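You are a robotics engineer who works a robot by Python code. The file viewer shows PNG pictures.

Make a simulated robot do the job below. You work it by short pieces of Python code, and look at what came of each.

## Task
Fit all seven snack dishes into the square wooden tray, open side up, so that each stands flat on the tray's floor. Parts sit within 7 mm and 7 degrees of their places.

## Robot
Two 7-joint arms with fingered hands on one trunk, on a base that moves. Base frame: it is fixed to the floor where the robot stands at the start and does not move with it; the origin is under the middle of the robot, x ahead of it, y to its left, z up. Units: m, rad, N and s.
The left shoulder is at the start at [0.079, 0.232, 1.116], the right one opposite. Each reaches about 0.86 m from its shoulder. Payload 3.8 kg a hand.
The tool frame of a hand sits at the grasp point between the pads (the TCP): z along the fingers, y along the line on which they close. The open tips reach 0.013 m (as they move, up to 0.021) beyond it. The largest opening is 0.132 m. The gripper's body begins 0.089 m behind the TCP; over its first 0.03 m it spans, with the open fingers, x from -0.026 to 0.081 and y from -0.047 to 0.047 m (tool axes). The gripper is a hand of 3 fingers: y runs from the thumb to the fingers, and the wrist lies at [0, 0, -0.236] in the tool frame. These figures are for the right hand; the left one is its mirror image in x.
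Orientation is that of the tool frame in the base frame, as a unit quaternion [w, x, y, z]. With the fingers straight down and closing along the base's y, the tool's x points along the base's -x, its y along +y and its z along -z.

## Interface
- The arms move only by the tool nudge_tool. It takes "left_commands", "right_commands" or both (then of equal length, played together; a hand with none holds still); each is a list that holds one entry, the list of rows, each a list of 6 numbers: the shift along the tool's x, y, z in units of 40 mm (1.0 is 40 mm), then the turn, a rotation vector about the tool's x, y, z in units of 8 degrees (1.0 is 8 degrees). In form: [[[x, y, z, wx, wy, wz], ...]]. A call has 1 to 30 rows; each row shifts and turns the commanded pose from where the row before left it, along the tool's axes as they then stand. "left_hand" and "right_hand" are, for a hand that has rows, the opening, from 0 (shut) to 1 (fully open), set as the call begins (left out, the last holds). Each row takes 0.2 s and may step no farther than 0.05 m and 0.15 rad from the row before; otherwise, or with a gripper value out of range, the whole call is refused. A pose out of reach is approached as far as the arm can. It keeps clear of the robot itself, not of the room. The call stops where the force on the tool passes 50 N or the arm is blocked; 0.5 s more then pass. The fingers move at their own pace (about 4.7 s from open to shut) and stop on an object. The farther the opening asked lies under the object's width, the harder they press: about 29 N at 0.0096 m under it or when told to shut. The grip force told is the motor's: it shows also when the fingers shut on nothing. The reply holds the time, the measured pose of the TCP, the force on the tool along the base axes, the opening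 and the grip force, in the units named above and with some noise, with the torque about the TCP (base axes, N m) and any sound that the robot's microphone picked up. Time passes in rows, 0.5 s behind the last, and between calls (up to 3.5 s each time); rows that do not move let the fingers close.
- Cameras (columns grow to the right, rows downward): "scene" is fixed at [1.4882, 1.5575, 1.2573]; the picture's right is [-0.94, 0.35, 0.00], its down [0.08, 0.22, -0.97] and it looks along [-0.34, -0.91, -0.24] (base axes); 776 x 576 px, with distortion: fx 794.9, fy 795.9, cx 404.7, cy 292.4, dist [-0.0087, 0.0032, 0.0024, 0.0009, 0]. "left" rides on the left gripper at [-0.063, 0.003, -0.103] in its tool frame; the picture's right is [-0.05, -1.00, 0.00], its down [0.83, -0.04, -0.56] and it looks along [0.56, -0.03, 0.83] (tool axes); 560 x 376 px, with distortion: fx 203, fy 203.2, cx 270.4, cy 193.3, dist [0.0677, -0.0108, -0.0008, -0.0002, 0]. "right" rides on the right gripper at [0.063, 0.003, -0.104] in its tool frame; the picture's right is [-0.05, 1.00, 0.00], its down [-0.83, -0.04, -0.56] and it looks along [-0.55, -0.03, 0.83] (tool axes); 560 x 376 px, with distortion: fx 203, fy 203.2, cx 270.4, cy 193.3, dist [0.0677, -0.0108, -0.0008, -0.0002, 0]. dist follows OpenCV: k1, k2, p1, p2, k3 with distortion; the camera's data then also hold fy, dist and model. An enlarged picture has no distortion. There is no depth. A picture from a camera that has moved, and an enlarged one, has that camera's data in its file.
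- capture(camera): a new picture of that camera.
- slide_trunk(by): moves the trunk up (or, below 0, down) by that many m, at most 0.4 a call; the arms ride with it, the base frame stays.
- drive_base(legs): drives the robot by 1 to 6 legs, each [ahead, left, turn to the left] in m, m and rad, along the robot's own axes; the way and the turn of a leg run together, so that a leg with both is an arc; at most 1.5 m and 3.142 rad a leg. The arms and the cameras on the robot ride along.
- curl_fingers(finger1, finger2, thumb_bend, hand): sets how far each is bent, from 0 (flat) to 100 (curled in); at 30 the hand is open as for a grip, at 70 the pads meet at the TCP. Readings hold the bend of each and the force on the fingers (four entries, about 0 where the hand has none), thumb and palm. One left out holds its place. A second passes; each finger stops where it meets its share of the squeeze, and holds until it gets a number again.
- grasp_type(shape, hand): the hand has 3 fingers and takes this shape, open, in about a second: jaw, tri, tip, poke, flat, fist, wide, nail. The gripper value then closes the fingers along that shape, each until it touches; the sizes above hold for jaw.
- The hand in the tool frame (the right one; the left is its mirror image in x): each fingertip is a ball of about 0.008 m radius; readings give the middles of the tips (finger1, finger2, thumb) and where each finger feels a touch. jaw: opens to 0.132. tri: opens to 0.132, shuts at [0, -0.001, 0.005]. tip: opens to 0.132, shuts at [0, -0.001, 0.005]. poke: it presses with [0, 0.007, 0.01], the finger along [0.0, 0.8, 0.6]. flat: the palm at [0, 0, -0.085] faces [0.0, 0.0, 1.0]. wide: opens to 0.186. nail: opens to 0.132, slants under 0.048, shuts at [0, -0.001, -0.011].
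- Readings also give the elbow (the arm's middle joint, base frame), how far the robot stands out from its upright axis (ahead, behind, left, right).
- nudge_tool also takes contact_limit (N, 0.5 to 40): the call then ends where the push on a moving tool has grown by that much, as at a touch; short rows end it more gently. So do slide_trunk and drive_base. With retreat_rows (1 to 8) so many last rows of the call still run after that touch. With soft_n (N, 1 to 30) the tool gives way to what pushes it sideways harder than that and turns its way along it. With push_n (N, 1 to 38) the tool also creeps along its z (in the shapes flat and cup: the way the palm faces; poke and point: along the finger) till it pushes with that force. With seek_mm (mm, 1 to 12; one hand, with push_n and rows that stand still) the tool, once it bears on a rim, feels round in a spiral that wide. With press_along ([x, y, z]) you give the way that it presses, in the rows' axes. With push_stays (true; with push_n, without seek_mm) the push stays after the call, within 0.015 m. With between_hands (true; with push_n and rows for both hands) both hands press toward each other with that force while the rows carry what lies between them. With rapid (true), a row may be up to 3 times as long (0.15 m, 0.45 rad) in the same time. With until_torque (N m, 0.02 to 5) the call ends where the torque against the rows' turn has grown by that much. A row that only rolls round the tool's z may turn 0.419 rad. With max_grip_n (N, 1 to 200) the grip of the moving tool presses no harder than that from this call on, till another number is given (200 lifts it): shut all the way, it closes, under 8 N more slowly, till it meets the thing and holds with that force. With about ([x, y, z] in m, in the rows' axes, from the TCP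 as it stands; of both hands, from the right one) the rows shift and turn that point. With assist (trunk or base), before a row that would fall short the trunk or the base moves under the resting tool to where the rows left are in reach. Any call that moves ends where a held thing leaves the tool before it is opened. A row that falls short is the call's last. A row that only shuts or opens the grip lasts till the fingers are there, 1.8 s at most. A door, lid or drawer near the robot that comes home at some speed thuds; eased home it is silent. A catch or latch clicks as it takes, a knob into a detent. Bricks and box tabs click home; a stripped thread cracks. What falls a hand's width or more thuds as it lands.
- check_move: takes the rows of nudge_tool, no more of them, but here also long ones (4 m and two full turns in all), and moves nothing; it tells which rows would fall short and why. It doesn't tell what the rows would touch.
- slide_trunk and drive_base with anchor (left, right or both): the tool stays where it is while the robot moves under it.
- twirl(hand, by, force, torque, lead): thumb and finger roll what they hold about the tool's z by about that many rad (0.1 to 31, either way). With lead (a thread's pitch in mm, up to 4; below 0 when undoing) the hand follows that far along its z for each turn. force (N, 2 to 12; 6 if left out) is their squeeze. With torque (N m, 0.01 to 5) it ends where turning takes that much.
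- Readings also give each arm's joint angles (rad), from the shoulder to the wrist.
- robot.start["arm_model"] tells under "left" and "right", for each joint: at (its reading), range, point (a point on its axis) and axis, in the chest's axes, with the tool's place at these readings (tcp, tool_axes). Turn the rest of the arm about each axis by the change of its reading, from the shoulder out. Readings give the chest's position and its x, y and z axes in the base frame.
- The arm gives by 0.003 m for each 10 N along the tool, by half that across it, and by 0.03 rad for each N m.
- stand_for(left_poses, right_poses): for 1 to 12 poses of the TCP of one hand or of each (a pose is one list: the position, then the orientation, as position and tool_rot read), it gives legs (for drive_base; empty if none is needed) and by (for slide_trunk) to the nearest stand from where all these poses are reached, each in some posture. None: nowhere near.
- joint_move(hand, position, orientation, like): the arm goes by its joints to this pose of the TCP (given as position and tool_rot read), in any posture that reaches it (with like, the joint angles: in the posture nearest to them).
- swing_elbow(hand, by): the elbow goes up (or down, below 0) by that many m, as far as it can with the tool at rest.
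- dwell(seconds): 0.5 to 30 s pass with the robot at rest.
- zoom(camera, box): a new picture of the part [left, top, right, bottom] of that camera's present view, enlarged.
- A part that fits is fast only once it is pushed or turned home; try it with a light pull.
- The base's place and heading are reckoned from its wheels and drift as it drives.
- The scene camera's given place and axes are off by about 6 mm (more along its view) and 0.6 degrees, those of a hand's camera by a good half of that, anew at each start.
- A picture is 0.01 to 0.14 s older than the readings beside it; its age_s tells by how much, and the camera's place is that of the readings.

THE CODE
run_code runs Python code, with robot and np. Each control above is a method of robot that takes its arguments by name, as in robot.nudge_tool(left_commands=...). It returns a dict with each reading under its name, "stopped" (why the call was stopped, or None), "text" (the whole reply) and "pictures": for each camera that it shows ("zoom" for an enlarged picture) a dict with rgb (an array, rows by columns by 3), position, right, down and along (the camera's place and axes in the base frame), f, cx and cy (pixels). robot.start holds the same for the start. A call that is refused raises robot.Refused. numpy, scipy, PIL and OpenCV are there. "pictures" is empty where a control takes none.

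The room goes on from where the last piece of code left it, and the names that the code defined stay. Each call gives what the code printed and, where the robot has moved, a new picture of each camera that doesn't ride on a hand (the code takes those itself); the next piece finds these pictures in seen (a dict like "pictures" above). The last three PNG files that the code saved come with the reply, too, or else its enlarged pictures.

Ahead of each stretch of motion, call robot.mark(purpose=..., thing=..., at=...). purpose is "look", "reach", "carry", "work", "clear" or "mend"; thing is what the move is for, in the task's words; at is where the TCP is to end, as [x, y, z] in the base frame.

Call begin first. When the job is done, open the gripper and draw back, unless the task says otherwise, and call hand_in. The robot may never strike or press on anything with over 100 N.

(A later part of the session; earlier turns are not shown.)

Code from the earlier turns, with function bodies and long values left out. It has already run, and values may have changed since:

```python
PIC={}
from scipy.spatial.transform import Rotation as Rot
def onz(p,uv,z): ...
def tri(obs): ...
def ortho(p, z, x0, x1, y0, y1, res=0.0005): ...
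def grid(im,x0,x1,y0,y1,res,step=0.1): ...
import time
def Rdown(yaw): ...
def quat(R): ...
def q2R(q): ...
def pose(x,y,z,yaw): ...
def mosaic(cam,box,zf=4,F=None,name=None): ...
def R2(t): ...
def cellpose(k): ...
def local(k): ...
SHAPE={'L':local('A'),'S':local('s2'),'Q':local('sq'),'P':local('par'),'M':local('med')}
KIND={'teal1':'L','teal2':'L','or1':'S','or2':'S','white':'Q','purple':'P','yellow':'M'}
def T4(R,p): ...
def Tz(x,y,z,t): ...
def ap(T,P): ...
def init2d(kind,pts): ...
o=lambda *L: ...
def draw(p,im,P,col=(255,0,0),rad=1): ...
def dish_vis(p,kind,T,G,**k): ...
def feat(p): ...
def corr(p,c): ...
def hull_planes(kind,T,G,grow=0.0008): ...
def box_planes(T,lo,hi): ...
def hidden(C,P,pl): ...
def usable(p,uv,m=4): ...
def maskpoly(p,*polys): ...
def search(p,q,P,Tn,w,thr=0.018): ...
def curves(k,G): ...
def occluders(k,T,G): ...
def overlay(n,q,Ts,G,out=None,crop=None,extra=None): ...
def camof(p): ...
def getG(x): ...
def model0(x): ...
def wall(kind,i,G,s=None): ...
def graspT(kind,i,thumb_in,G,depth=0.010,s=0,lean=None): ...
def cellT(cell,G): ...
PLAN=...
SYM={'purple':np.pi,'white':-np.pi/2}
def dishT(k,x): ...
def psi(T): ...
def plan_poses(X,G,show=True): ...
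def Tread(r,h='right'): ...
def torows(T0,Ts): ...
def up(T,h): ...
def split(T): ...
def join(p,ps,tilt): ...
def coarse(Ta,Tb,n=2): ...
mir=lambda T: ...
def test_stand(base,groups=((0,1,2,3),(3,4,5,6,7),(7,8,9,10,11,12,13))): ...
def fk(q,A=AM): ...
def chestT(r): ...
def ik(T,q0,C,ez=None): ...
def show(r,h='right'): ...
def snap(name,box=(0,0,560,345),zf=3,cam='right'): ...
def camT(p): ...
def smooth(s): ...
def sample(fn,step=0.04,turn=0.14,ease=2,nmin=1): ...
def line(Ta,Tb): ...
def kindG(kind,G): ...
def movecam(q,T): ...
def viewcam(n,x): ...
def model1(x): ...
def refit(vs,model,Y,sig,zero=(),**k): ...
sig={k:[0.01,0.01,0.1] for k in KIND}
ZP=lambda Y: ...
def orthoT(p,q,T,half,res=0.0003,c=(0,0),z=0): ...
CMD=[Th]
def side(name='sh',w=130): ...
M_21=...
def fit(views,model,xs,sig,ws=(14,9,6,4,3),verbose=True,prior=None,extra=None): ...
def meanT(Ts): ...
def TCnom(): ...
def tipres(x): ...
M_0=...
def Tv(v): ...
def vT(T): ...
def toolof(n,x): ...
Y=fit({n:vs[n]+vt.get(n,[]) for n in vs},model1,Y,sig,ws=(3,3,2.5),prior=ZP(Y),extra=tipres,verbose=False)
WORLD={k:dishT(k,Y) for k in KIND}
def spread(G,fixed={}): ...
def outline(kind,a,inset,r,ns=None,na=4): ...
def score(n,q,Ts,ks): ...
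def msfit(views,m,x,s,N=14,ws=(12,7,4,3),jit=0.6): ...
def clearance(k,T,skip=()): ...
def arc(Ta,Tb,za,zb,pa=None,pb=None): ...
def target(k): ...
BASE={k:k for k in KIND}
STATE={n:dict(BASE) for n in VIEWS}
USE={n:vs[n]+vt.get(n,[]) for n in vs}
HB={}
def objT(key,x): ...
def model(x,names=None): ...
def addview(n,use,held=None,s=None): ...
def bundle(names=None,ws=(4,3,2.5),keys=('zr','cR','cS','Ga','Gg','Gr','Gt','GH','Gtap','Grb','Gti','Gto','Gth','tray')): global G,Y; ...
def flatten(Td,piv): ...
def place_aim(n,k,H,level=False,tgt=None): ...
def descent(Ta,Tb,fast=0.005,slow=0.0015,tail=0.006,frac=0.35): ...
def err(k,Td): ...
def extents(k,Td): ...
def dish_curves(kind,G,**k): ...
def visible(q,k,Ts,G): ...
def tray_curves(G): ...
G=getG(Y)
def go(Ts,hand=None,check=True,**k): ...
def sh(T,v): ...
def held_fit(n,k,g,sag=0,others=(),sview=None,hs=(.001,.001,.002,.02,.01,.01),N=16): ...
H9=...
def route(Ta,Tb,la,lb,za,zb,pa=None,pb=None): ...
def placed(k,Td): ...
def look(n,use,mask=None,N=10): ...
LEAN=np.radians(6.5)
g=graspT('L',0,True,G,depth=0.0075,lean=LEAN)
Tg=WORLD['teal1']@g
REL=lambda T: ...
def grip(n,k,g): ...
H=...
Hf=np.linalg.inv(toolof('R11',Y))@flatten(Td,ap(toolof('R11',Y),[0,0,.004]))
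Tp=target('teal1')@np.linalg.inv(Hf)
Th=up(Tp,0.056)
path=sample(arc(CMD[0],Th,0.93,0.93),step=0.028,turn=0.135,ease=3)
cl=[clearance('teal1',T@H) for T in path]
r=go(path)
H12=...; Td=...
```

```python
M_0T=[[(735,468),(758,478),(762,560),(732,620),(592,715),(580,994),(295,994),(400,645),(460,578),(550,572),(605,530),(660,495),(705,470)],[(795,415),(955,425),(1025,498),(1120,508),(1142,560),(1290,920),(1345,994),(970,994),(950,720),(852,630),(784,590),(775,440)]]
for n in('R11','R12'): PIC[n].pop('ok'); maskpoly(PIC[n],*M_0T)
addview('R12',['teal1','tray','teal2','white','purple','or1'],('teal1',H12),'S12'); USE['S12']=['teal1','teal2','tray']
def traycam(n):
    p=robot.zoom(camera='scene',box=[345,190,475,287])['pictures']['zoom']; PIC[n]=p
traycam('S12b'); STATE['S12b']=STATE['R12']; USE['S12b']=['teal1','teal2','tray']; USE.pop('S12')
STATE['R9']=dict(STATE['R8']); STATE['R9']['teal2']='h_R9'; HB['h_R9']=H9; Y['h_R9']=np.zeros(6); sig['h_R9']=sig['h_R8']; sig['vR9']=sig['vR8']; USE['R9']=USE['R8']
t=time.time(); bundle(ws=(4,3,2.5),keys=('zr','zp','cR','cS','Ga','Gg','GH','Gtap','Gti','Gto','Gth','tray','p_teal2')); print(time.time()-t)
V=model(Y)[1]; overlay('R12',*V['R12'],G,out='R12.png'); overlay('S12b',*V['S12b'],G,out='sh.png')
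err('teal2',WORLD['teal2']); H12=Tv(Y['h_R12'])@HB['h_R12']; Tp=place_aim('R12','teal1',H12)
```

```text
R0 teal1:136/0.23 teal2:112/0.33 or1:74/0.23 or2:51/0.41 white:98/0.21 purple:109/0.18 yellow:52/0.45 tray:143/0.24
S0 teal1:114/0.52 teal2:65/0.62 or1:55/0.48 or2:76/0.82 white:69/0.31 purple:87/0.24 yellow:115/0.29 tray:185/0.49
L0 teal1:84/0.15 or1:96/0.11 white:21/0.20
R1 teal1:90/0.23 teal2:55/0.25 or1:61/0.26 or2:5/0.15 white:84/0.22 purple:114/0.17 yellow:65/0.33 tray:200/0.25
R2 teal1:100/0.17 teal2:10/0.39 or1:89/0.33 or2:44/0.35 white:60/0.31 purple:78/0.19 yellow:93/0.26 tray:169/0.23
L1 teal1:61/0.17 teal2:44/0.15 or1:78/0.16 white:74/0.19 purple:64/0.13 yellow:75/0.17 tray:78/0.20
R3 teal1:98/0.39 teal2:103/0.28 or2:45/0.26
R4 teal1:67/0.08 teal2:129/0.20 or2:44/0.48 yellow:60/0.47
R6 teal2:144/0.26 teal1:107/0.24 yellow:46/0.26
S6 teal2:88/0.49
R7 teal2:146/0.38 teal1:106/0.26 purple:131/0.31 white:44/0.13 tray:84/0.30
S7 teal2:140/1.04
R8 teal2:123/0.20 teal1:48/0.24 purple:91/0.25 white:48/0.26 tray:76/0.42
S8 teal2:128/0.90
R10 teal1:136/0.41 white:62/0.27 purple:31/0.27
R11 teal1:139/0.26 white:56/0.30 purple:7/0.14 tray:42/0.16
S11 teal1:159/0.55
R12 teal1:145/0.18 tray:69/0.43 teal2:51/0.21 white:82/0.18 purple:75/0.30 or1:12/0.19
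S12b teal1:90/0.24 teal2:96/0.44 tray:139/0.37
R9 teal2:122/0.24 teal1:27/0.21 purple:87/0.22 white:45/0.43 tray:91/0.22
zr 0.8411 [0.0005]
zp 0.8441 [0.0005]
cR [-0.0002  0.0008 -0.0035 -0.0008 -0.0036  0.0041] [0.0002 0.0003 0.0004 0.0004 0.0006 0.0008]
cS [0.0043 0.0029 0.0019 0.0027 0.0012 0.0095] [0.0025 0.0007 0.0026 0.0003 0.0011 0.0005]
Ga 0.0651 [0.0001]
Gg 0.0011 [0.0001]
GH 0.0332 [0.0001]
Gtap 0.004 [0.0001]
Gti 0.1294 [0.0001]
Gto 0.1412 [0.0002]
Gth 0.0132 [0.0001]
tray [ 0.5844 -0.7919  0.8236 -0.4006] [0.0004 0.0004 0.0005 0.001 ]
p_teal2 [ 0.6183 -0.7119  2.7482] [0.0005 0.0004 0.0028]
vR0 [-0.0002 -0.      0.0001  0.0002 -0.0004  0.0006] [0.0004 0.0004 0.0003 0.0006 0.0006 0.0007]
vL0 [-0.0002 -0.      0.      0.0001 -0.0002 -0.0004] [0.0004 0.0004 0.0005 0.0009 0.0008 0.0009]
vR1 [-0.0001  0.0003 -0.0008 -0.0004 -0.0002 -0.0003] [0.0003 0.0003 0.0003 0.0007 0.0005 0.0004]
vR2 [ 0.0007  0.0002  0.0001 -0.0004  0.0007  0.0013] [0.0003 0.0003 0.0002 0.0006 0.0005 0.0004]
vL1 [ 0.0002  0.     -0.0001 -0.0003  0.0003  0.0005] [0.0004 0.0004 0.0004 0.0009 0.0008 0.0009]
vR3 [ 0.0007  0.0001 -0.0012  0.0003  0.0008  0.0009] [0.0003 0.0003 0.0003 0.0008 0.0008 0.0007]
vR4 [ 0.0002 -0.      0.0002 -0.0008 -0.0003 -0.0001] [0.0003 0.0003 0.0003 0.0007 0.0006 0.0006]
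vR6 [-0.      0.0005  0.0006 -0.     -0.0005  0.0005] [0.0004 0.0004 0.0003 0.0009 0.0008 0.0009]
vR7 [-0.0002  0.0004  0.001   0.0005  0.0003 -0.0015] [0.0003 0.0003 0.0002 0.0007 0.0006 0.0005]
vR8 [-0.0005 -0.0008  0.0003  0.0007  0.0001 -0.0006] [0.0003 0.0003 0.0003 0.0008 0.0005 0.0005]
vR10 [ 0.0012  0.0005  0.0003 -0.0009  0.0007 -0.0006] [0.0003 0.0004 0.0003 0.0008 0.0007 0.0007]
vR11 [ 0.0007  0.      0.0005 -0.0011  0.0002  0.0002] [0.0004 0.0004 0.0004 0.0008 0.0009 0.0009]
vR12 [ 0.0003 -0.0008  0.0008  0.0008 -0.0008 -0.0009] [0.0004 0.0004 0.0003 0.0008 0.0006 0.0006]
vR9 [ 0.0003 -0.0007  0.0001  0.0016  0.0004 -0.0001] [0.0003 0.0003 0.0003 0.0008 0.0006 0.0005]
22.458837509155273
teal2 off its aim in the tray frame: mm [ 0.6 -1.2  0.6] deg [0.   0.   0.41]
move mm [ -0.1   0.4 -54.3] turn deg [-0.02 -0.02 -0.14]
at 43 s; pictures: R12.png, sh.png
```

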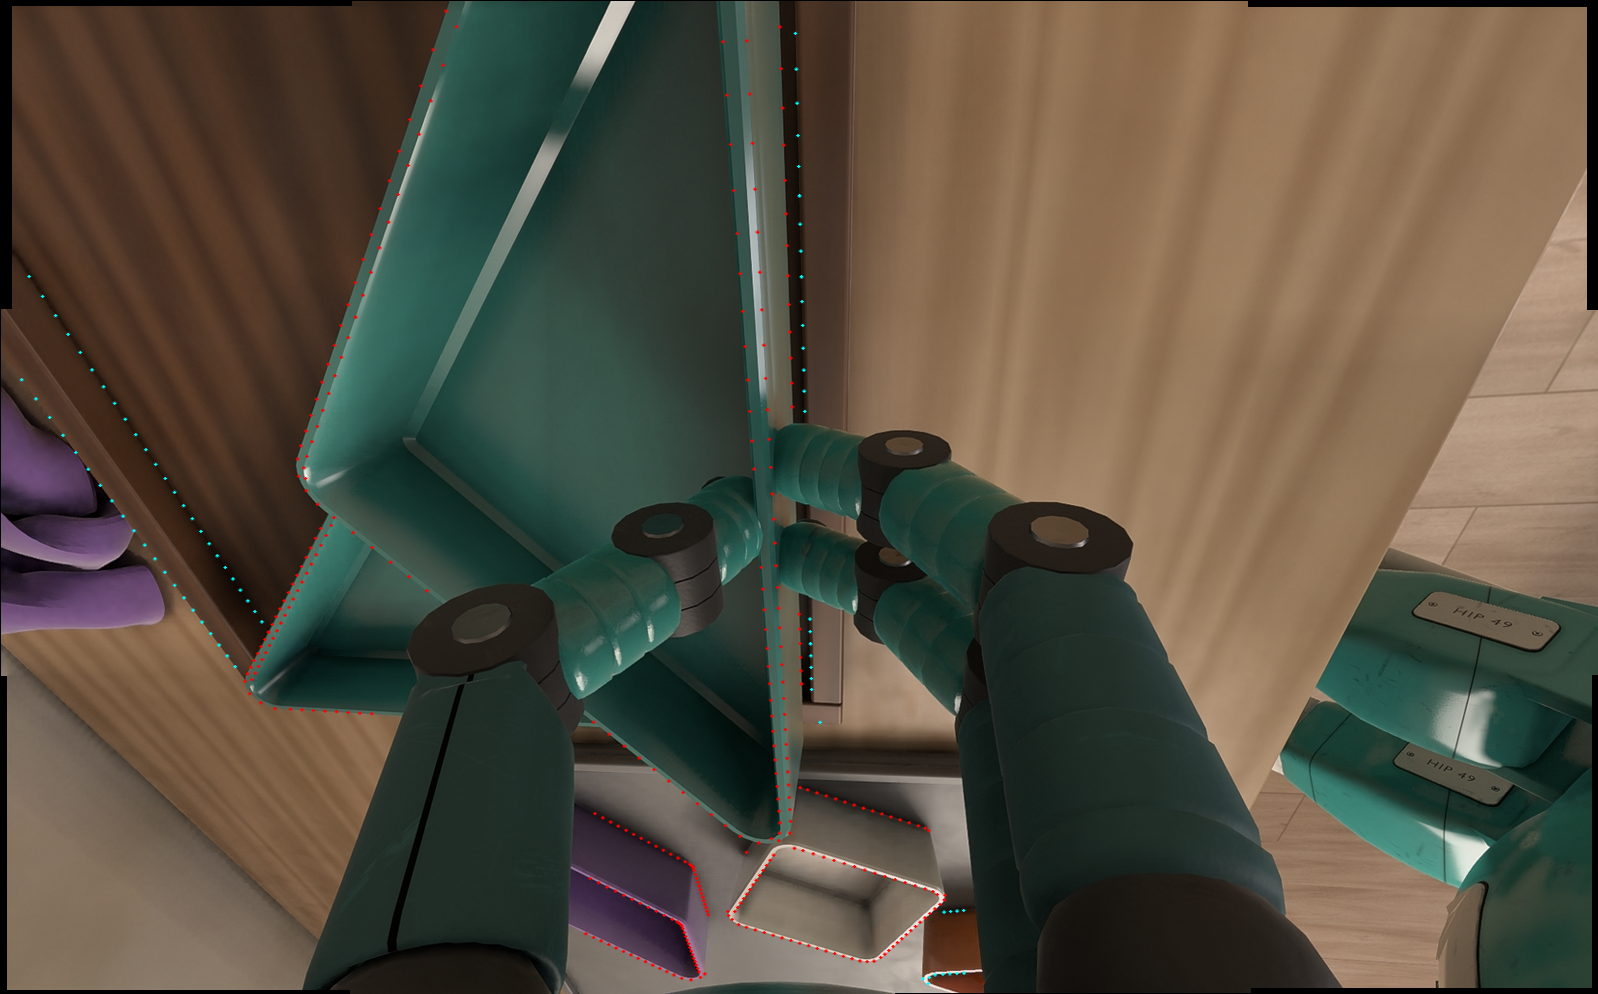

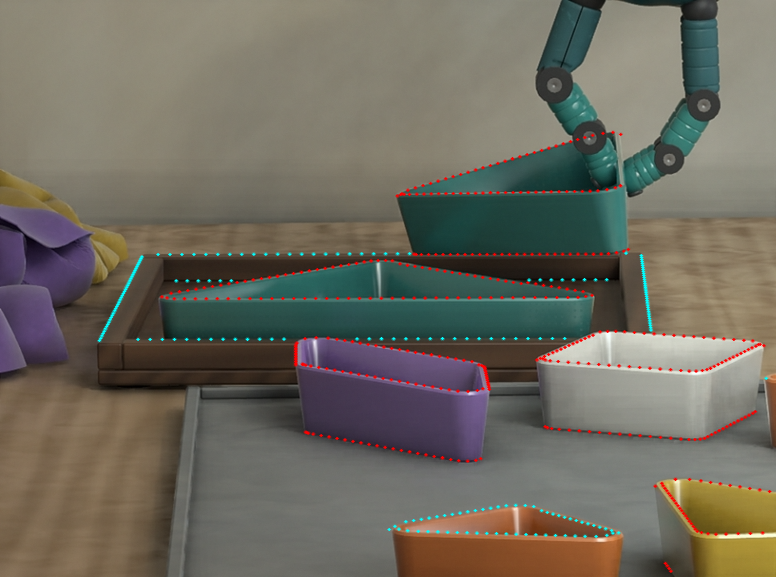

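```python
from scipy.optimize import minimize
CELLOF={p[0]:p[1] for p in PLAN}; ADJ={k:np.zeros(3) for k in KIND}
def nominal(k): return cellT(CELLOF[k],G)@Tz(0,0,0,SYM.get(k,0))
def adjT(k,d):
    T=nominal(k)@Tz(0,0,0,d[2]); T[:2,3]+=d[:2]; return T
def target(k):
    T=WORLD['tray']@adjT(k,ADJ[k]); T[2,3]=float(Y['zp']); return T
def gaps(Tl):
    O={}
    for k,T in Tl.items():
        p,n=gaps.o[KIND[k]]; O[k]=(p@T[:2,:2].T+T[:2,3],n@T[:2,:2].T)
    out={}; ks=list(O)
    for i,a in enumerate(ks):
        for ax in(0,1):
            d=G['ti']+G['tap']*(1-G['th']/G['H'])-np.abs(O[a][0][:,ax]).max()
            if (a,ax) in gaps.keep or not gaps.keep: out[(a,ax)]=d*1000
        for b in ks[i+1:]:
            if gaps.keep and (a,b) not in gaps.keep: continue
            N=np.vstack([O[a][1],-O[b][1]]); out[(a,b)]=((O[b][0]@N.T).min(0)-(O[a][0]@N.T).max(0)).max()*1000
    return out
def respread():
    gaps.o={kd:outline(kd,G['a'],G['g'],G['r'],ns=1,na=9) for kd in SHAPE}; gaps.keep=set()
    gaps.keep={k for k,v in gaps({k:nominal(k) for k in KIND}).items() if v<6}
    free=[k for k in KIND if not BASE[k].startswith('p_')]; Ti=np.linalg.inv(WORLD['tray'])
    def TL(d): return {k:(adjT(k,d.reshape(-1,3)[free.index(k)]*[.001,.001,.01]) if k in free else Ti@WORLD[k]) for k in KIND}
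    def f(d): return np.log(sum(np.exp(-1.5*(v+(0.8 if isinstance(k[1],int) else 0))) for k,v in gaps(TL(d)).items() if k[0] in free or k[1] in free))+0.3*(d[2::3]**2).sum()
    d=minimize(f,np.zeros(3*len(free)),method='Powell',options=dict(xtol=1e-2,ftol=1e-4)).x
    for k,v in zip(free,d.reshape(-1,3)): ADJ[k]=v*[.001,.001,.01]
    print({k:(ADJ[k]*[1000,1000,57.3]).round(1).tolist() for k in free}); print({k:round(float(v),1) for k,v in gaps(TL(d)).items()})
respread()
def simulate(n,k,H,path):
    out=[]; E=np.linalg.inv(CMD[0])@toolof(n,Y); Pb=dish_curves(KIND[k],G)[0]; zf=float(Y['zp'])-G['H']
    for T in path:
        Tt=T@E; Td=Tt@H; piv=ap(Tt,[0,0,.004]); rv=Rot.from_matrix((flatten(Td,piv)@np.linalg.inv(Td))[:3,:3]).as_rotvec()
        for s in np.linspace(0,1,60):
            R=Rot.from_rotvec(rv*s).as_matrix(); T2=T4(R,piv-R@piv)@Td
            if ap(T2,Pb)[:,2].min()>=zf: break
        out.append((round(float(T[2,3]-path[-1][2,3])*1000),float(clearance2(k,T2,['tray'])),float(clearance2(k,T2,[j for j in KIND if j!=k]))))
    print('height, rail, dishes',out)
def clearance2(k,T,others):
    P=ap(T,dish_curves(KIND[k],G)[0]); out=[]
    for k2 in others:
        T2=WORLD[k2]; pl=occluders(k2,T2,G) if k2=='tray' else [hull_planes(KIND[k2],T2,G,0)]
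        d=min(((P@W.T-dd).max(1)).min() for W,dd in pl)-(0.0004 if k2=='tray' else 0)
        W,dd=hull_planes(KIND[k],T,G,0); out.append(min(d,((ap(T2,curves(k2,G)[0])@W.T-dd).max(1)).min()))
    return round(min(out)*1000,1)
def bulge(path,v,h0=0.003,h1=0.012):
    z=path[-1][2,3]; return [sh(T,np.asarray(v)*np.clip((T[2,3]-z-h0)/(h1-h0),0,1)*min(1,(i+1)/3)) for i,T in enumerate(path)]
Tp=place_aim('R12','teal1',H12); tx,ty=WORLD['tray'][:3,0],WORLD['tray'][:3,1]
path=bulge(descent(CMD[0],Tp),tx*0.002-ty*0.0008); simulate('R12','teal1',H12,path)
```

```text
{'teal1': [-1.3, 0.1, 0.1], 'or1': [-1.3, -0.9, -0.0], 'or2': [0.5, -0.7, 0.0], 'white': [-0.6, -0.6, -0.0], 'purple': [1.0, 0.5, -0.0], 'yellow': [0.8, -0.8, 0.0]}
{('teal1', 0): 1.5, ('teal1', 'teal2'): 2.5, ('teal1', 'or1'): 2.9, ('teal1', 'white'): 3.2, ('teal2', 1): 2.0, ('teal2', 'or2'): 2.8, ('teal2', 'purple'): 2.9, ('or1', 1): 1.8, ('or1', 'white'): 2.8, ('or2', 'white'): 2.8, ('or2', 'purple'): 2.6, ('white', 'yellow'): 3.2, ('purple', 0): 1.8, ('purple', 'yellow'): 2.9, ('yellow', 0): 2.0, ('yellow', 1): 2.0}
move mm [ -0.3  -0.2 -53.6] turn deg [-0.02 -0.02 -0.19]
height, rail, dishes [(49, 31.1, 8.3), (44, 26.9, 7.8), (39, 23.2, 7.7), (35, 19.2, 6.6), (30, 15.0, 5.6), (25, 10.9, 4.5), (20, 6.8, 2.4), (16, 2.4, 2.2), (11, 2.3, 2.1), (6, 1.8, 2.2), (4, 1.6, 2.2), (3, 1.3, 2.3), (1, 1.4, 2.6), (0, 1.3, 2.8)]
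at 43 s; pictures: none, as the robot has not moved
```

```python
robot.mark(purpose='carry',thing='second large teal snack dish',at=[float(v) for v in Tp[:3,3]])
r=go(path,contact_limit=6)
def after(n,k,Hf,others,sag=0):
    snap(n); maskpoly(PIC[n],*M_0T); s='S'+n[1:]; traycam(s)
    H,Td=held_fit(n,k,np.linalg.inv(Hf),sag=sag,others=others,sview=s); err(k,Td); extents(k,Td); return H,Td
def flatH(n,H): Tt=toolof(n,Y); return np.linalg.inv(Tt)@flatten(Tt@H,ap(Tt,[0,0,.004]))
H13,Td=after('R13','teal1',flatH('R12',H12),['tray','teal2','white','purple'],sag=-(CMD[0][2,3]-Tp[2,3])*450)
```

```text
t 46.5 stopped: None | p [ 0.4655 -0.7421  0.8399] psi 157.54 tilt [6.71 0.07] | F [0.4, -0.5, -1.8] M [0.06, 0.03, 0.02] | w 0.0016 grip 28.7 [12.3, 12.8, 0.1, 0.0, 25.1, 0.1] | q [1.751, 2.337, -1.827, 2.059, -1.456, 0.99, 0.447] chest [0.2072, -0.1772, 1.0977]
    {'right_touch': [[0.0119, 0.0014, 0.0041], [-0.0109, 0.0005, 0.0033], [0.0, -0.0022, 0.0023]], "right joints allow a turn about the tool's z of": [2.618, -3.316]}
    rows 14 off aim mm [-0.5  0.6 -0.4] deg [ 0.21 -0.09  0.13]
scores [np.float32(55.5), np.float32(55.4), np.float32(55.4), np.float32(55.4), np.float32(55.4), np.float32(55.4)] R13 teal1:130/0.41
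scores [np.float32(76.7), np.float32(76.6), np.float32(76.6), np.float32(74.6), np.float32(69.6), np.float32(69.6)] R13 tray:43/0.24 teal2:103/0.19 white:40/0.44 purple:19/0.69
h [-0.0001  0.0002  0.0001 -0.0024 -0.003   0.0028] sd [0.0002 0.0001 0.0003 0.0027 0.0039 0.0011] view [-0.0009 -0.0005 -0.0002  0.0002 -0.0019 -0.0003]
pinch in dish frame [ 0.0003 -0.0395 -0.0085] dish tilt (about its x,y) deg [-0.0042  0.1287]
teal1 off its aim in the tray frame: mm [-0.6 -0.7  0.3] deg [ 0.13  0.   -0.19]
   rim min [-131.2 -112.3   19.4] max [ -8.2 111.3  19.9]
   bottom min [-127.2 -108.1  -12.6] max [-12.2 107.2 -12.1]
at 47 s; pictures: scene, R13.png, sh.png
```

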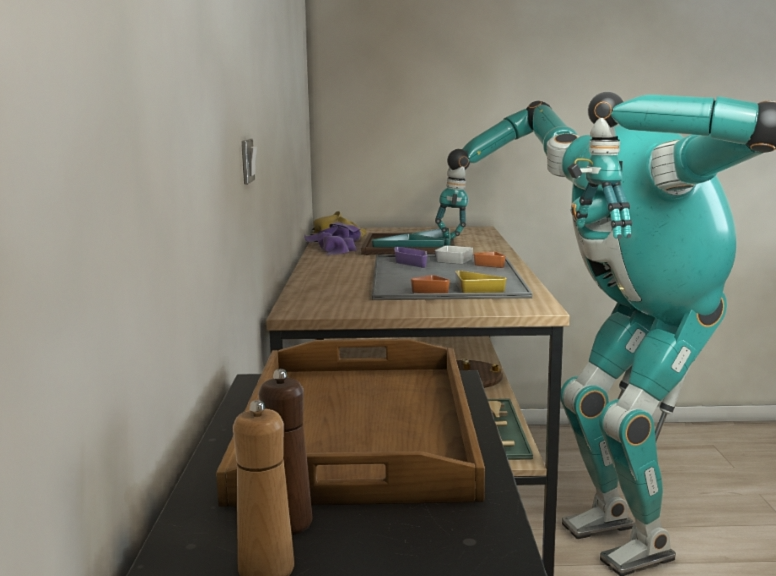

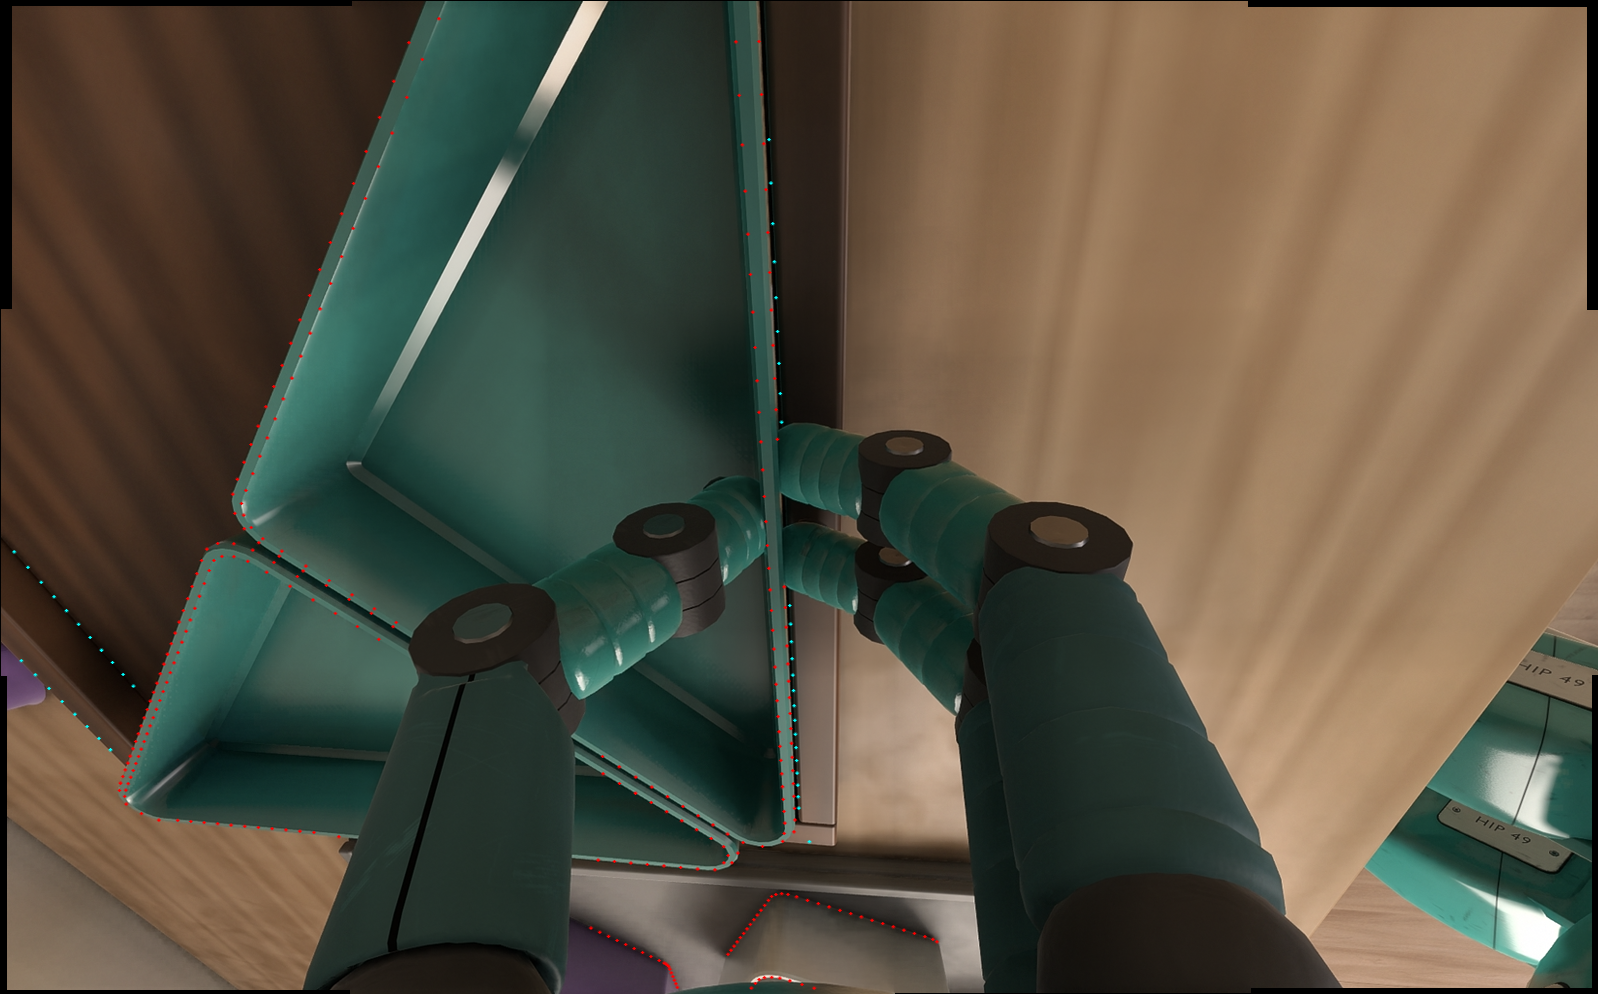

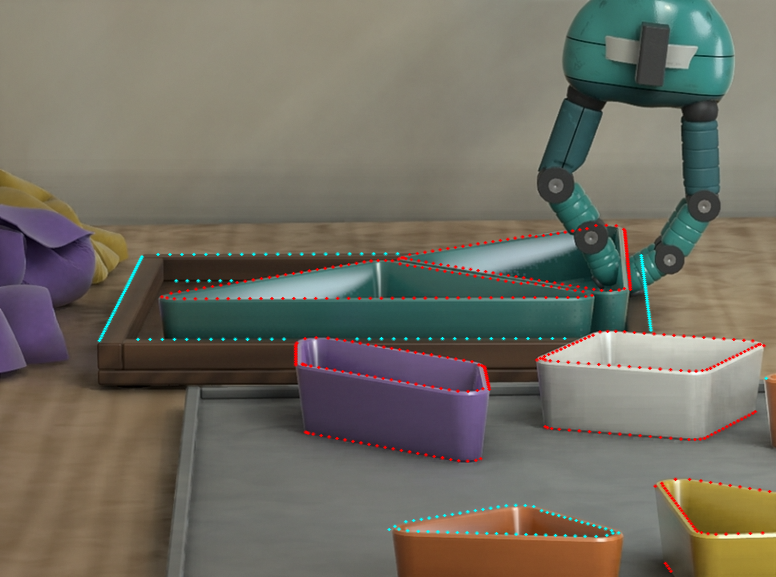

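```python
def fl(v): return [float(x) for x in v]
def release_and_reach(n,k,Td,name,k2,g2,name2,use,pa=None,pb=None,op=0.16):
    placed(k,Td); addview(n,use); s='S'+n[1:]
    Tg=WORLD[k2]@g2; rel=REL(CMD[0])
    path=sample(route(rel[-1],Tg,0.025,0.028,0.91,0.91,pa,pb),step=0.035)
    c=robot.check_move(right_commands=[torows(CMD[0],path)])['text'].split('\n')[0]; assert 'every row' in c,c
    robot.mark(purpose='clear',thing=name,at=fl(up(CMD[0],0.03)[:3,3]))
    r=go(rel,hand=op); assert r['right_width']>0.012
    robot.mark(purpose='reach',thing=name2,at=fl(Tg[:3,3]))
    return go(path,hand=0.16)
g=graspT('M',0,True,G,depth=0.010,lean=np.radians(6))
r=release_and_reach('R13','teal1',Td,'second large teal snack dish','yellow',g,'yellow snack dish',['teal1','tray','teal2','white','purple'])
look('R14',['yellow','or2'],N=20); side()
```

```text
t 48.3 stopped: None | p [ 0.4656 -0.7434  0.8411] psi 157.54 tilt [6.71 0.07] | F [0.8, 0.1, -0.8] M [0.02, -0.02, 0.0] | w 0.0217 grip 0.0 [0.0, 0.0, 0.1, 0.1, 0.0, 0.1] | q [1.751, 2.337, -1.826, 2.059, -1.456, 0.991, 0.445] chest [0.2071, -0.177, 1.0978]
    {"right joints allow a turn about the tool's z of": [2.618, -3.316]}
    rows 3 off aim mm [-0.4 -0.7 -0.4] deg [ 0.21 -0.09  0.13]
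t 53.1 stopped: None | p [ 0.6334 -0.1623  0.8349] psi 209.54 tilt [5.87 0.29] | F [0.4, 0.3, -0.4] M [0.01, -0.03, 0.03] | w 0.0217 grip 0.0 [0.1, 0.0, 0.0, 0.1, 0.0, 0.0] | q [1.983, 0.689, -1.487, 1.801, -1.627, 1.33, 1.04] chest [0.2072, -0.1773, 1.099]
    {"right joints allow a turn about the tool's z of": [1.92, -4.014]}
    rows 22 off aim mm [-1.9 -0.6 -0.8] deg [-0.13  0.28 -0.09]
scores [np.float32(80.6), np.float32(80.6), np.float32(80.5), np.float32(80.5), np.float32(80.5), np.float32(62.8)] R14 yellow:128/0.26 or2:55/0.39
view [ 0.0016 -0.0005  0.0002  0.0009 -0.0009  0.0006] tool vs aim [-0.0005  0.0013  0.0009 -0.0025  0.0032  0.0003]
at 53 s; pictures: scene, R14.png, sh.png
```

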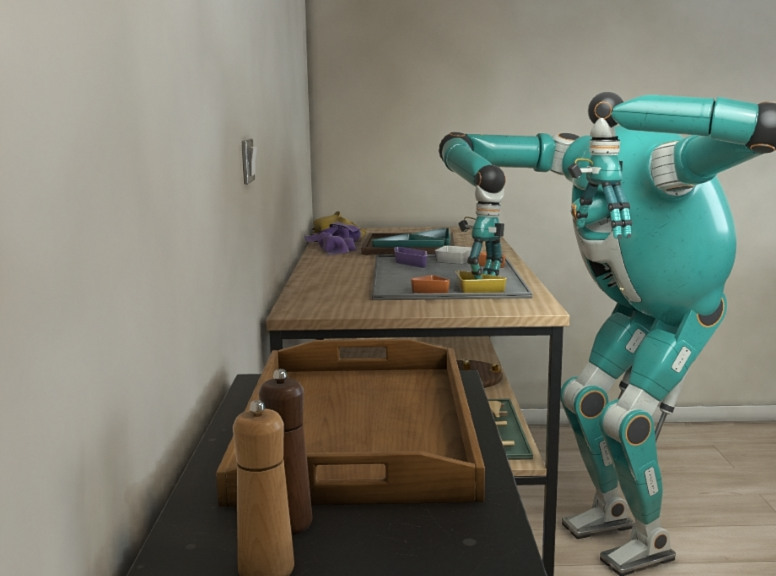

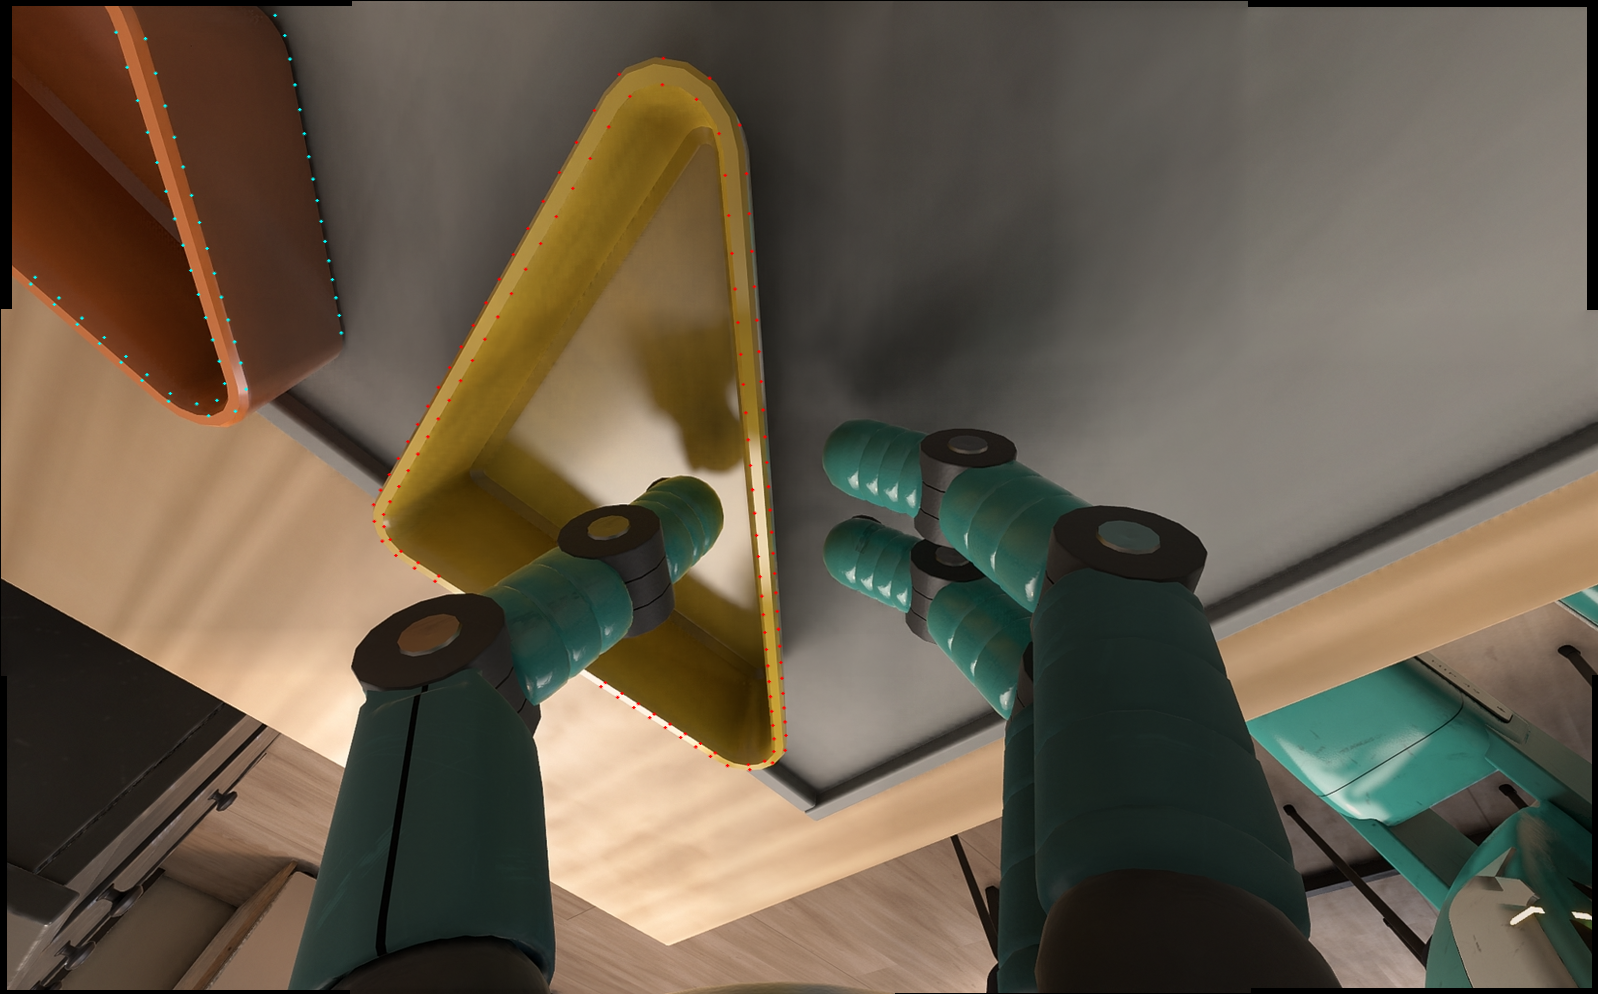

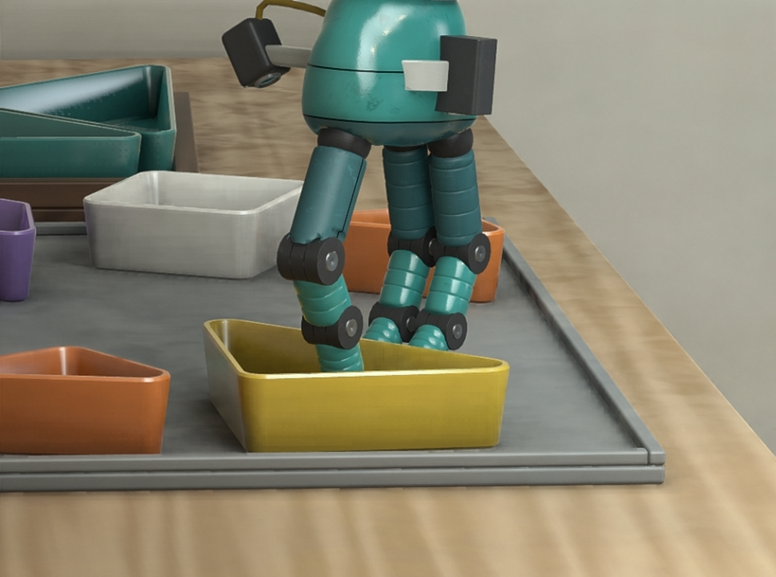

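```python
def grip(n,k,g):
    d=vT(np.linalg.inv(toolof(n,Y))@WORLD[k]@g); T=CMD[0]@Tv(np.r_[0,d[1],d[2]*0.5,0,0,d[5]])
    r=go([T,T,T,T],hand=0.0)
    if r['right_gripper_force']<20: r=go([T],hand=0.0)
    assert r['right_gripper_force']>20 and min(r['right_finger forces'][:2])>5
    return r
def carry(k,g,name,h=0.05,pa=None,pb=None):
    Tp=target(k)@g; Th=up(Tp,h)
    path=sample(route(CMD[0],Th,0.03,0.002,0.93,0.915,pa,pb),step=0.035,turn=0.135,ease=3)
    cl=[clearance(k,T@np.linalg.inv(g)) for T in path]; print(Tp[:3,3],psi(Tp),len(path),[(a,float(b)) for a,b in cl]); assert min(b for a,b in cl[1:])>8
    c=robot.check_move(right_commands=[torows(CMD[0],path+[Tp])])['text'].split('\n')[0]; assert 'every row' in c,c
    robot.mark(purpose='carry',thing=name,at=fl(Tp[:3,3]))
    return go(path)
def hoverfit(n,k,g,others,sags=(0,5,-5)):
    snap(n); maskpoly(PIC[n],*M_0T); s='S'+n[1:]; traycam(s); best=[]
    for sg in sags:
        H,Td=held_fit(n,k,g,sag=sg,hs=(.0015,.001,.002,.03,.02,.015),N=10); q=viewcam(n,Y); best.append((score(n,q,{k:Td},[k]),sg,H))
    H=max(best)[2]
    H,Td=held_fit(n,k,np.linalg.inv(H),others=others,sview=s,N=6); err(k,Td)
    addview(n,[k]+list(others),(k,H),s); USE[s]=[k,'tray']+[j for j in KIND if BASE[j].startswith('p_')]
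    return H,Td
r=grip('R14','yellow',g)
r=carry('yellow',g,'yellow snack dish')
H15,Td=hoverfit('R15','yellow',g,['tray','teal2','teal1'])
```

```text
t 54.4 stopped: None | p [ 0.6345 -0.1611  0.8346] psi 209.54 tilt [5.87 0.29] | F [0.2, -0.5, -0.6] M [0.02, -0.01, -0.05] | w 0.0019 grip 29.1 [5.1, 5.5, 0.1, 0.1, 10.7, 0.1] | q [1.983, 0.688, -1.485, 1.794, -1.627, 1.328, 1.035] chest [0.2073, -0.1774, 1.099]
    {'left_mean force': [-0.11, 0.01, 0.28], 'right_mean force': [-0.11, -0.29, 0.39], 'right_touch': [[0.0124, 0.0006, 0.0032], [-0.012, 0.0012, 0.0049], [-0.0002, -0.0026, 0.0036]], "right joints allow a turn about the tool's z of": [1.92, -4.014]}
    rows 4 off aim mm [-1.9  0.1 -1.7] deg [-0.13  0.28 -0.08]
[ 0.6204 -0.8808  0.8387] 112.07193868977022 25 [('floor', 8.1), ('or2', 24.6), ('or2', 24.2), ('or2', 30.4), ('or2', 39.9), ('or2', 63.1), ('purple', 49.7), ('purple', 36.6), ('purple', 38.5), ('purple', 39.8), ('purple', 40.8), ('purple', 41.5), ('purple', 41.8), ('teal2', 38.9), ('teal2', 38.7), ('teal2', 38.3), ('teal2', 37.6), ('teal2', 36.6), ('teal2', 35.4), ('teal2', 33.7), ('teal2', 31.5), ('teal2', 44.0), ('tray', 46.6), ('tray', 43.0), ('tray', 37.4)]
t 59.9 stopped: None | p [ 0.6198 -0.8807  0.8886] psi 111.82 tilt [5.91 0.21] | F [-0.9, -0.2, -2.3] M [0.03, -0.01, 0.0] | w 0.0019 grip 28.6 [12.4, 12.5, 0.1, 0.0, 24.6, 0.1] | q [1.71, 1.765, -1.63, 1.009, -1.232, 1.312, 0.791] chest [0.2072, -0.1774, 1.0991]
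    {'right_touch': [[0.0117, 0.0023, 0.0037], [-0.0123, 0.0021, 0.0049], [-0.0005, -0.0023, 0.003]], "right joints allow a turn about the tool's z of": [2.094, -3.665]}
    rows 25 off aim mm [-0.6  0.1 -0.1] deg [-0.09  0.23  0.25]
scores [np.float32(53.2), np.float32(53.2), np.float32(53.2), np.float32(53.2), np.float32(53.2), np.float32(53.2)] R15 yellow:121/0.17
h [ 0.0005  0.001  -0.0029 -0.0148 -0.0066  0.0009] sd [0.0001 0.0001 0.0005 0.0053 0.0073 0.0013] view [0. 0. 0. 0. 0. 0.]
pinch in dish frame [-0.0005 -0.0261 -0.0121] dish tilt (about its x,y) deg [-0.8669  0.4387]
scores [np.float32(53.5), np.float32(50.5), np.float32(50.5), np.float32(50.5), np.float32(50.5), np.float32(49.4)] R15 yellow:122/0.21
h [ 0.0006  0.0007 -0.0026 -0.0983 -0.0108 -0.0001] sd [0.0001 0.0001 0.0005 0.0055 0.0077 0.0015] view [0. 0. 0. 0. 0. 0.]
pinch in dish frame [-0.0005 -0.0262 -0.0118] dish tilt (about its x,y) deg [-0.6523  0.6747]
scores [np.float32(53.1), np.float32(53.1), np.float32(44.0), np.float32(43.9), np.float32(42.3), np.float32(39.8)] R15 yellow:119/0.16
h [ 0.0005  0.0014 -0.0031  0.0698 -0.0033  0.0015] sd [0.0001 0.0001 0.0005 0.0052 0.0072 0.0011] view [0. 0. 0. 0. 0. 0.]
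pinch in dish frame [-0.0005 -0.026  -0.0123] dish tilt (about its x,y) deg [-1.0203  0.2554]
scores [np.float32(53.2), np.float32(53.2), np.float32(53.2), np.float32(53.2), np.float32(53.2), np.float32(42.5)] R15 yellow:121/0.18
scores [np.float32(57.5), np.float32(57.5), np.float32(57.5), np.float32(57.5), np.float32(57.5), np.float32(57.5)] R15 tray:29/0.24 teal2:73/0.66 teal1:69/0.28
h [-0.      0.     -0.0003 -0.0038  0.0038  0.0004] sd [0.0001 0.0001 0.0004 0.0046 0.0062 0.0011] view [-0.      0.0004  0.0012  0.0006 -0.0018 -0.0002]
pinch in dish frame [-0.0005 -0.0261 -0.0121] dish tilt (about its x,y) deg [-0.7765  0.4267]
yellow off its aim in the tray frame: mm [-2.4  0.3 51.9] deg [ 0.85  0.25 -0.25]
at 60 s; pictures: scene, R15.png, sh.png
```

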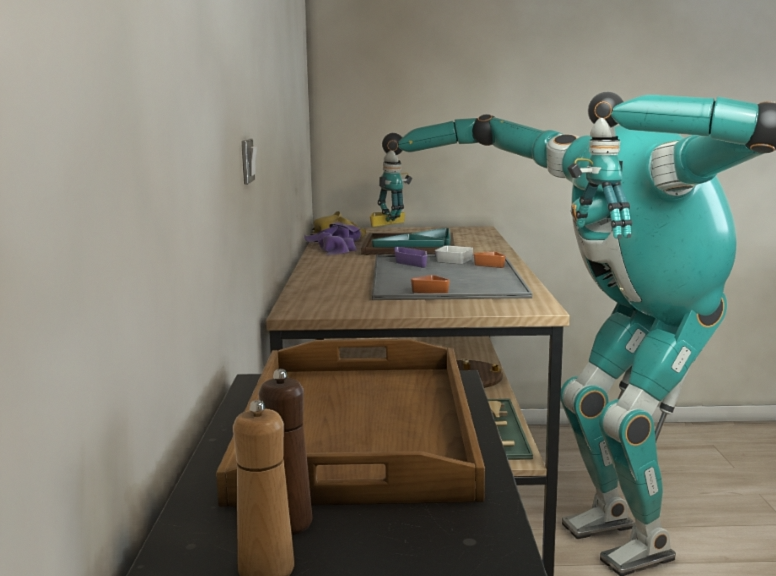

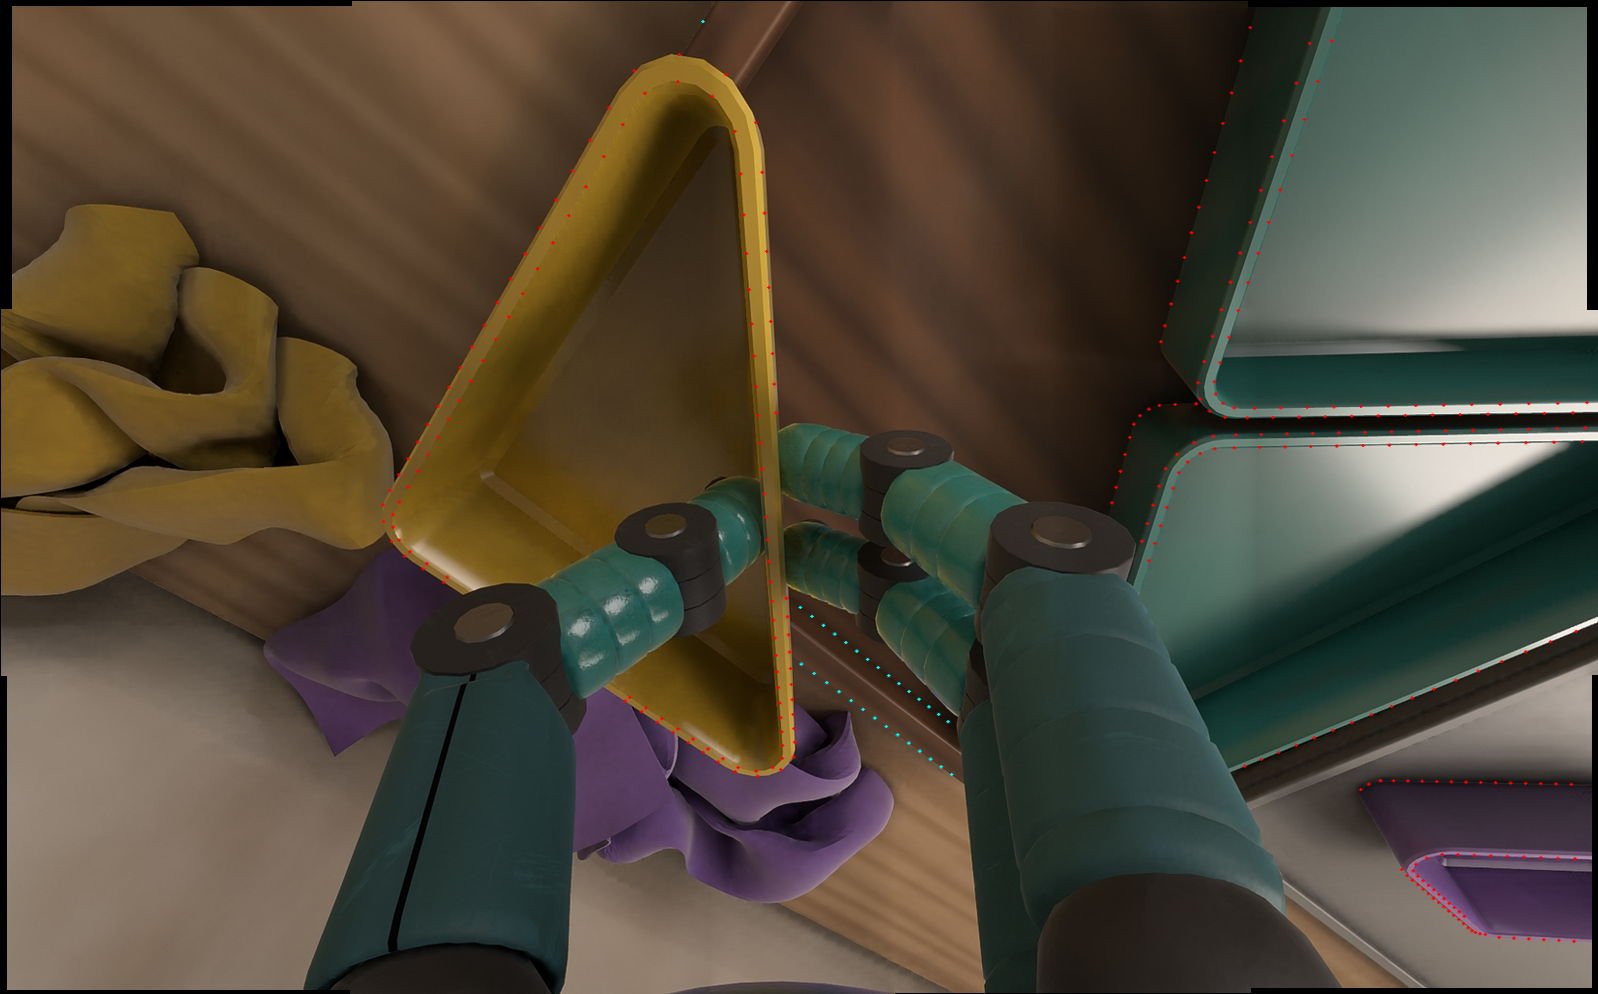

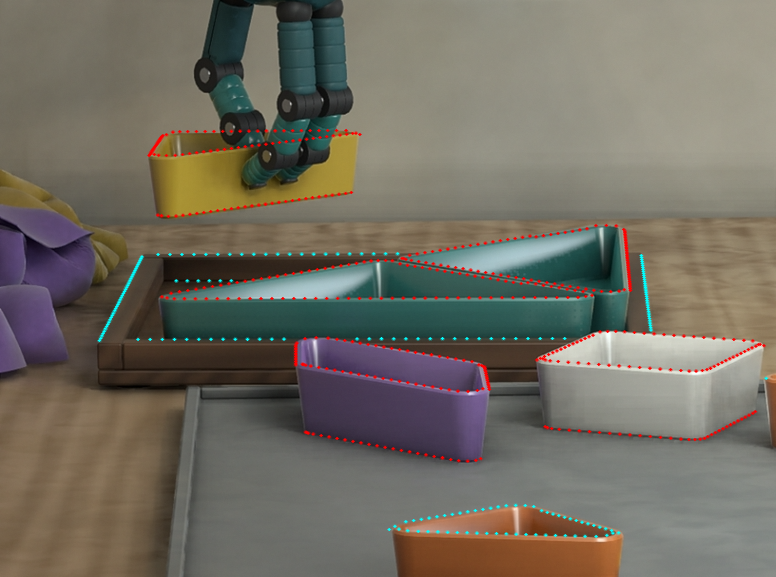

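```python
Y=msfit({'R14':['or2'],'R4':['or2'],'R3':['or2']},lambda x:model(x,['R14','R4','R3']),Y,{'or2':[.003,.003,.03]},N=12,ws=(8,5,3)); print(Y['or2'])
import io,contextlib
def update(verbose=False):
    buf=io.StringIO()
    with contextlib.redirect_stdout(buf): bundle(ws=(3.5,2.5),keys=('zr','zp','cR','Ga','Gg','Gti','tray'))
    print('\n'.join(l for l in buf.getvalue().split('\n') if l.split(' ')[0] in ('zr','zp','cR','Ga','Gg','Gti','tray')+tuple(list(USE)[-4:])))
    Ti=np.linalg.inv(WORLD['tray'])
    for k in KIND:
        if BASE[k].startswith('p_'):
            a,b=Ti@WORLD[k],nominal(k); print(k,'from its cell mm',((a[:2,3]-b[:2,3])*1000).round(1),'deg %.2f'%np.degrees(vT(np.linalg.inv(b)@a)[5]))
    if any(not BASE[k].startswith('p_') for k in KIND): respread()
update()
def heldH(n): return Tv(Y['h_'+n])@HB['h_'+n]
H15=heldH('R15'); Tp=place_aim('R15','yellow',H15)
path=bulge(descent(CMD[0],Tp),(-tx+ty)*0.001); simulate('R15','yellow',H15,path)
```

```text
scores [np.float32(69.7), np.float32(69.7), np.float32(69.7), np.float32(69.7), np.float32(69.7), np.float32(67.5)] R14 or2:65/0.28
R4 or2:42/0.38
R3 or2:56/0.58
[ 0.7706 -0.1663  2.6024]
R13 teal1:129/0.40 tray:45/0.54 teal2:105/0.18 white:40/0.31 purple:19/0.58
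R14 yellow:129/0.23 or2:65/0.21
R15 yellow:121/0.17 tray:29/0.42 teal2:72/0.21 teal1:69/0.30
S15 yellow:98/0.59 tray:130/0.29 teal1:97/0.42 teal2:95/0.26
zr 0.8414 [0.0005]
zp 0.8444 [0.0005]
cR [ 0.      0.0009 -0.0037 -0.0008 -0.0046  0.0051] [0.0002 0.0003 0.0004 0.0004 0.0005 0.0007]
Ga 0.065 [0.0001]
Gg 0.001 [0.0001]
Gti 0.1293 [0.0001]
tray [ 0.5839 -0.7917  0.824  -0.4021] [0.0003 0.0003 0.0005 0.0008]
teal1 from its cell mm [-1.6 -0.5] deg -0.16
teal2 from its cell mm [-0.1  0.1] deg 0.41
{'or1': [-1.3, -1.0, -0.0], 'or2': [0.5, -0.8, 0.0], 'white': [-0.5, -0.8, -0.0], 'purple': [1.0, 0.4, -0.0], 'yellow': [0.8, -0.8, 0.0]}
{('teal1', 0): 0.9, ('teal1', 'teal2'): 2.7, ('teal1', 'or1'): 2.8, ('teal1', 'white'): 3.0, ('teal2', 1): 2.0, ('teal2', 'or2'): 2.8, ('teal2', 'purple'): 2.9, ('or1', 1): 1.8, ('or1', 'white'): 2.8, ('or2', 'white'): 2.8, ('or2', 'purple'): 2.5, ('white', 'yellow'): 3.0, ('purple', 0): 1.7, ('purple', 'yellow'): 2.9, ('yellow', 0): 1.9, ('yellow', 1): 1.9}
move mm [  1.5  -1.7 -51.7] turn deg [-0.03 -0.04 -0.26]
height, rail, dishes [(47, 32.8, 87.2), (43, 28.2, 88.0), (38, 23.7, 88.8), (33, 19.3, 89.7), (29, 14.7, 90.3), (24, 10.2, 90.8), (20, 5.6, 91.4), (15, 4.7, 91.9), (11, 4.1, 92.7), (6, 3.0, 94.0), (4, 2.6, 94.4), (3, 2.3, 94.8), (1, 2.1, 95.0), (0, 1.9, 95.0)]
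at 60 s; pictures: none, as the robot has not moved
```

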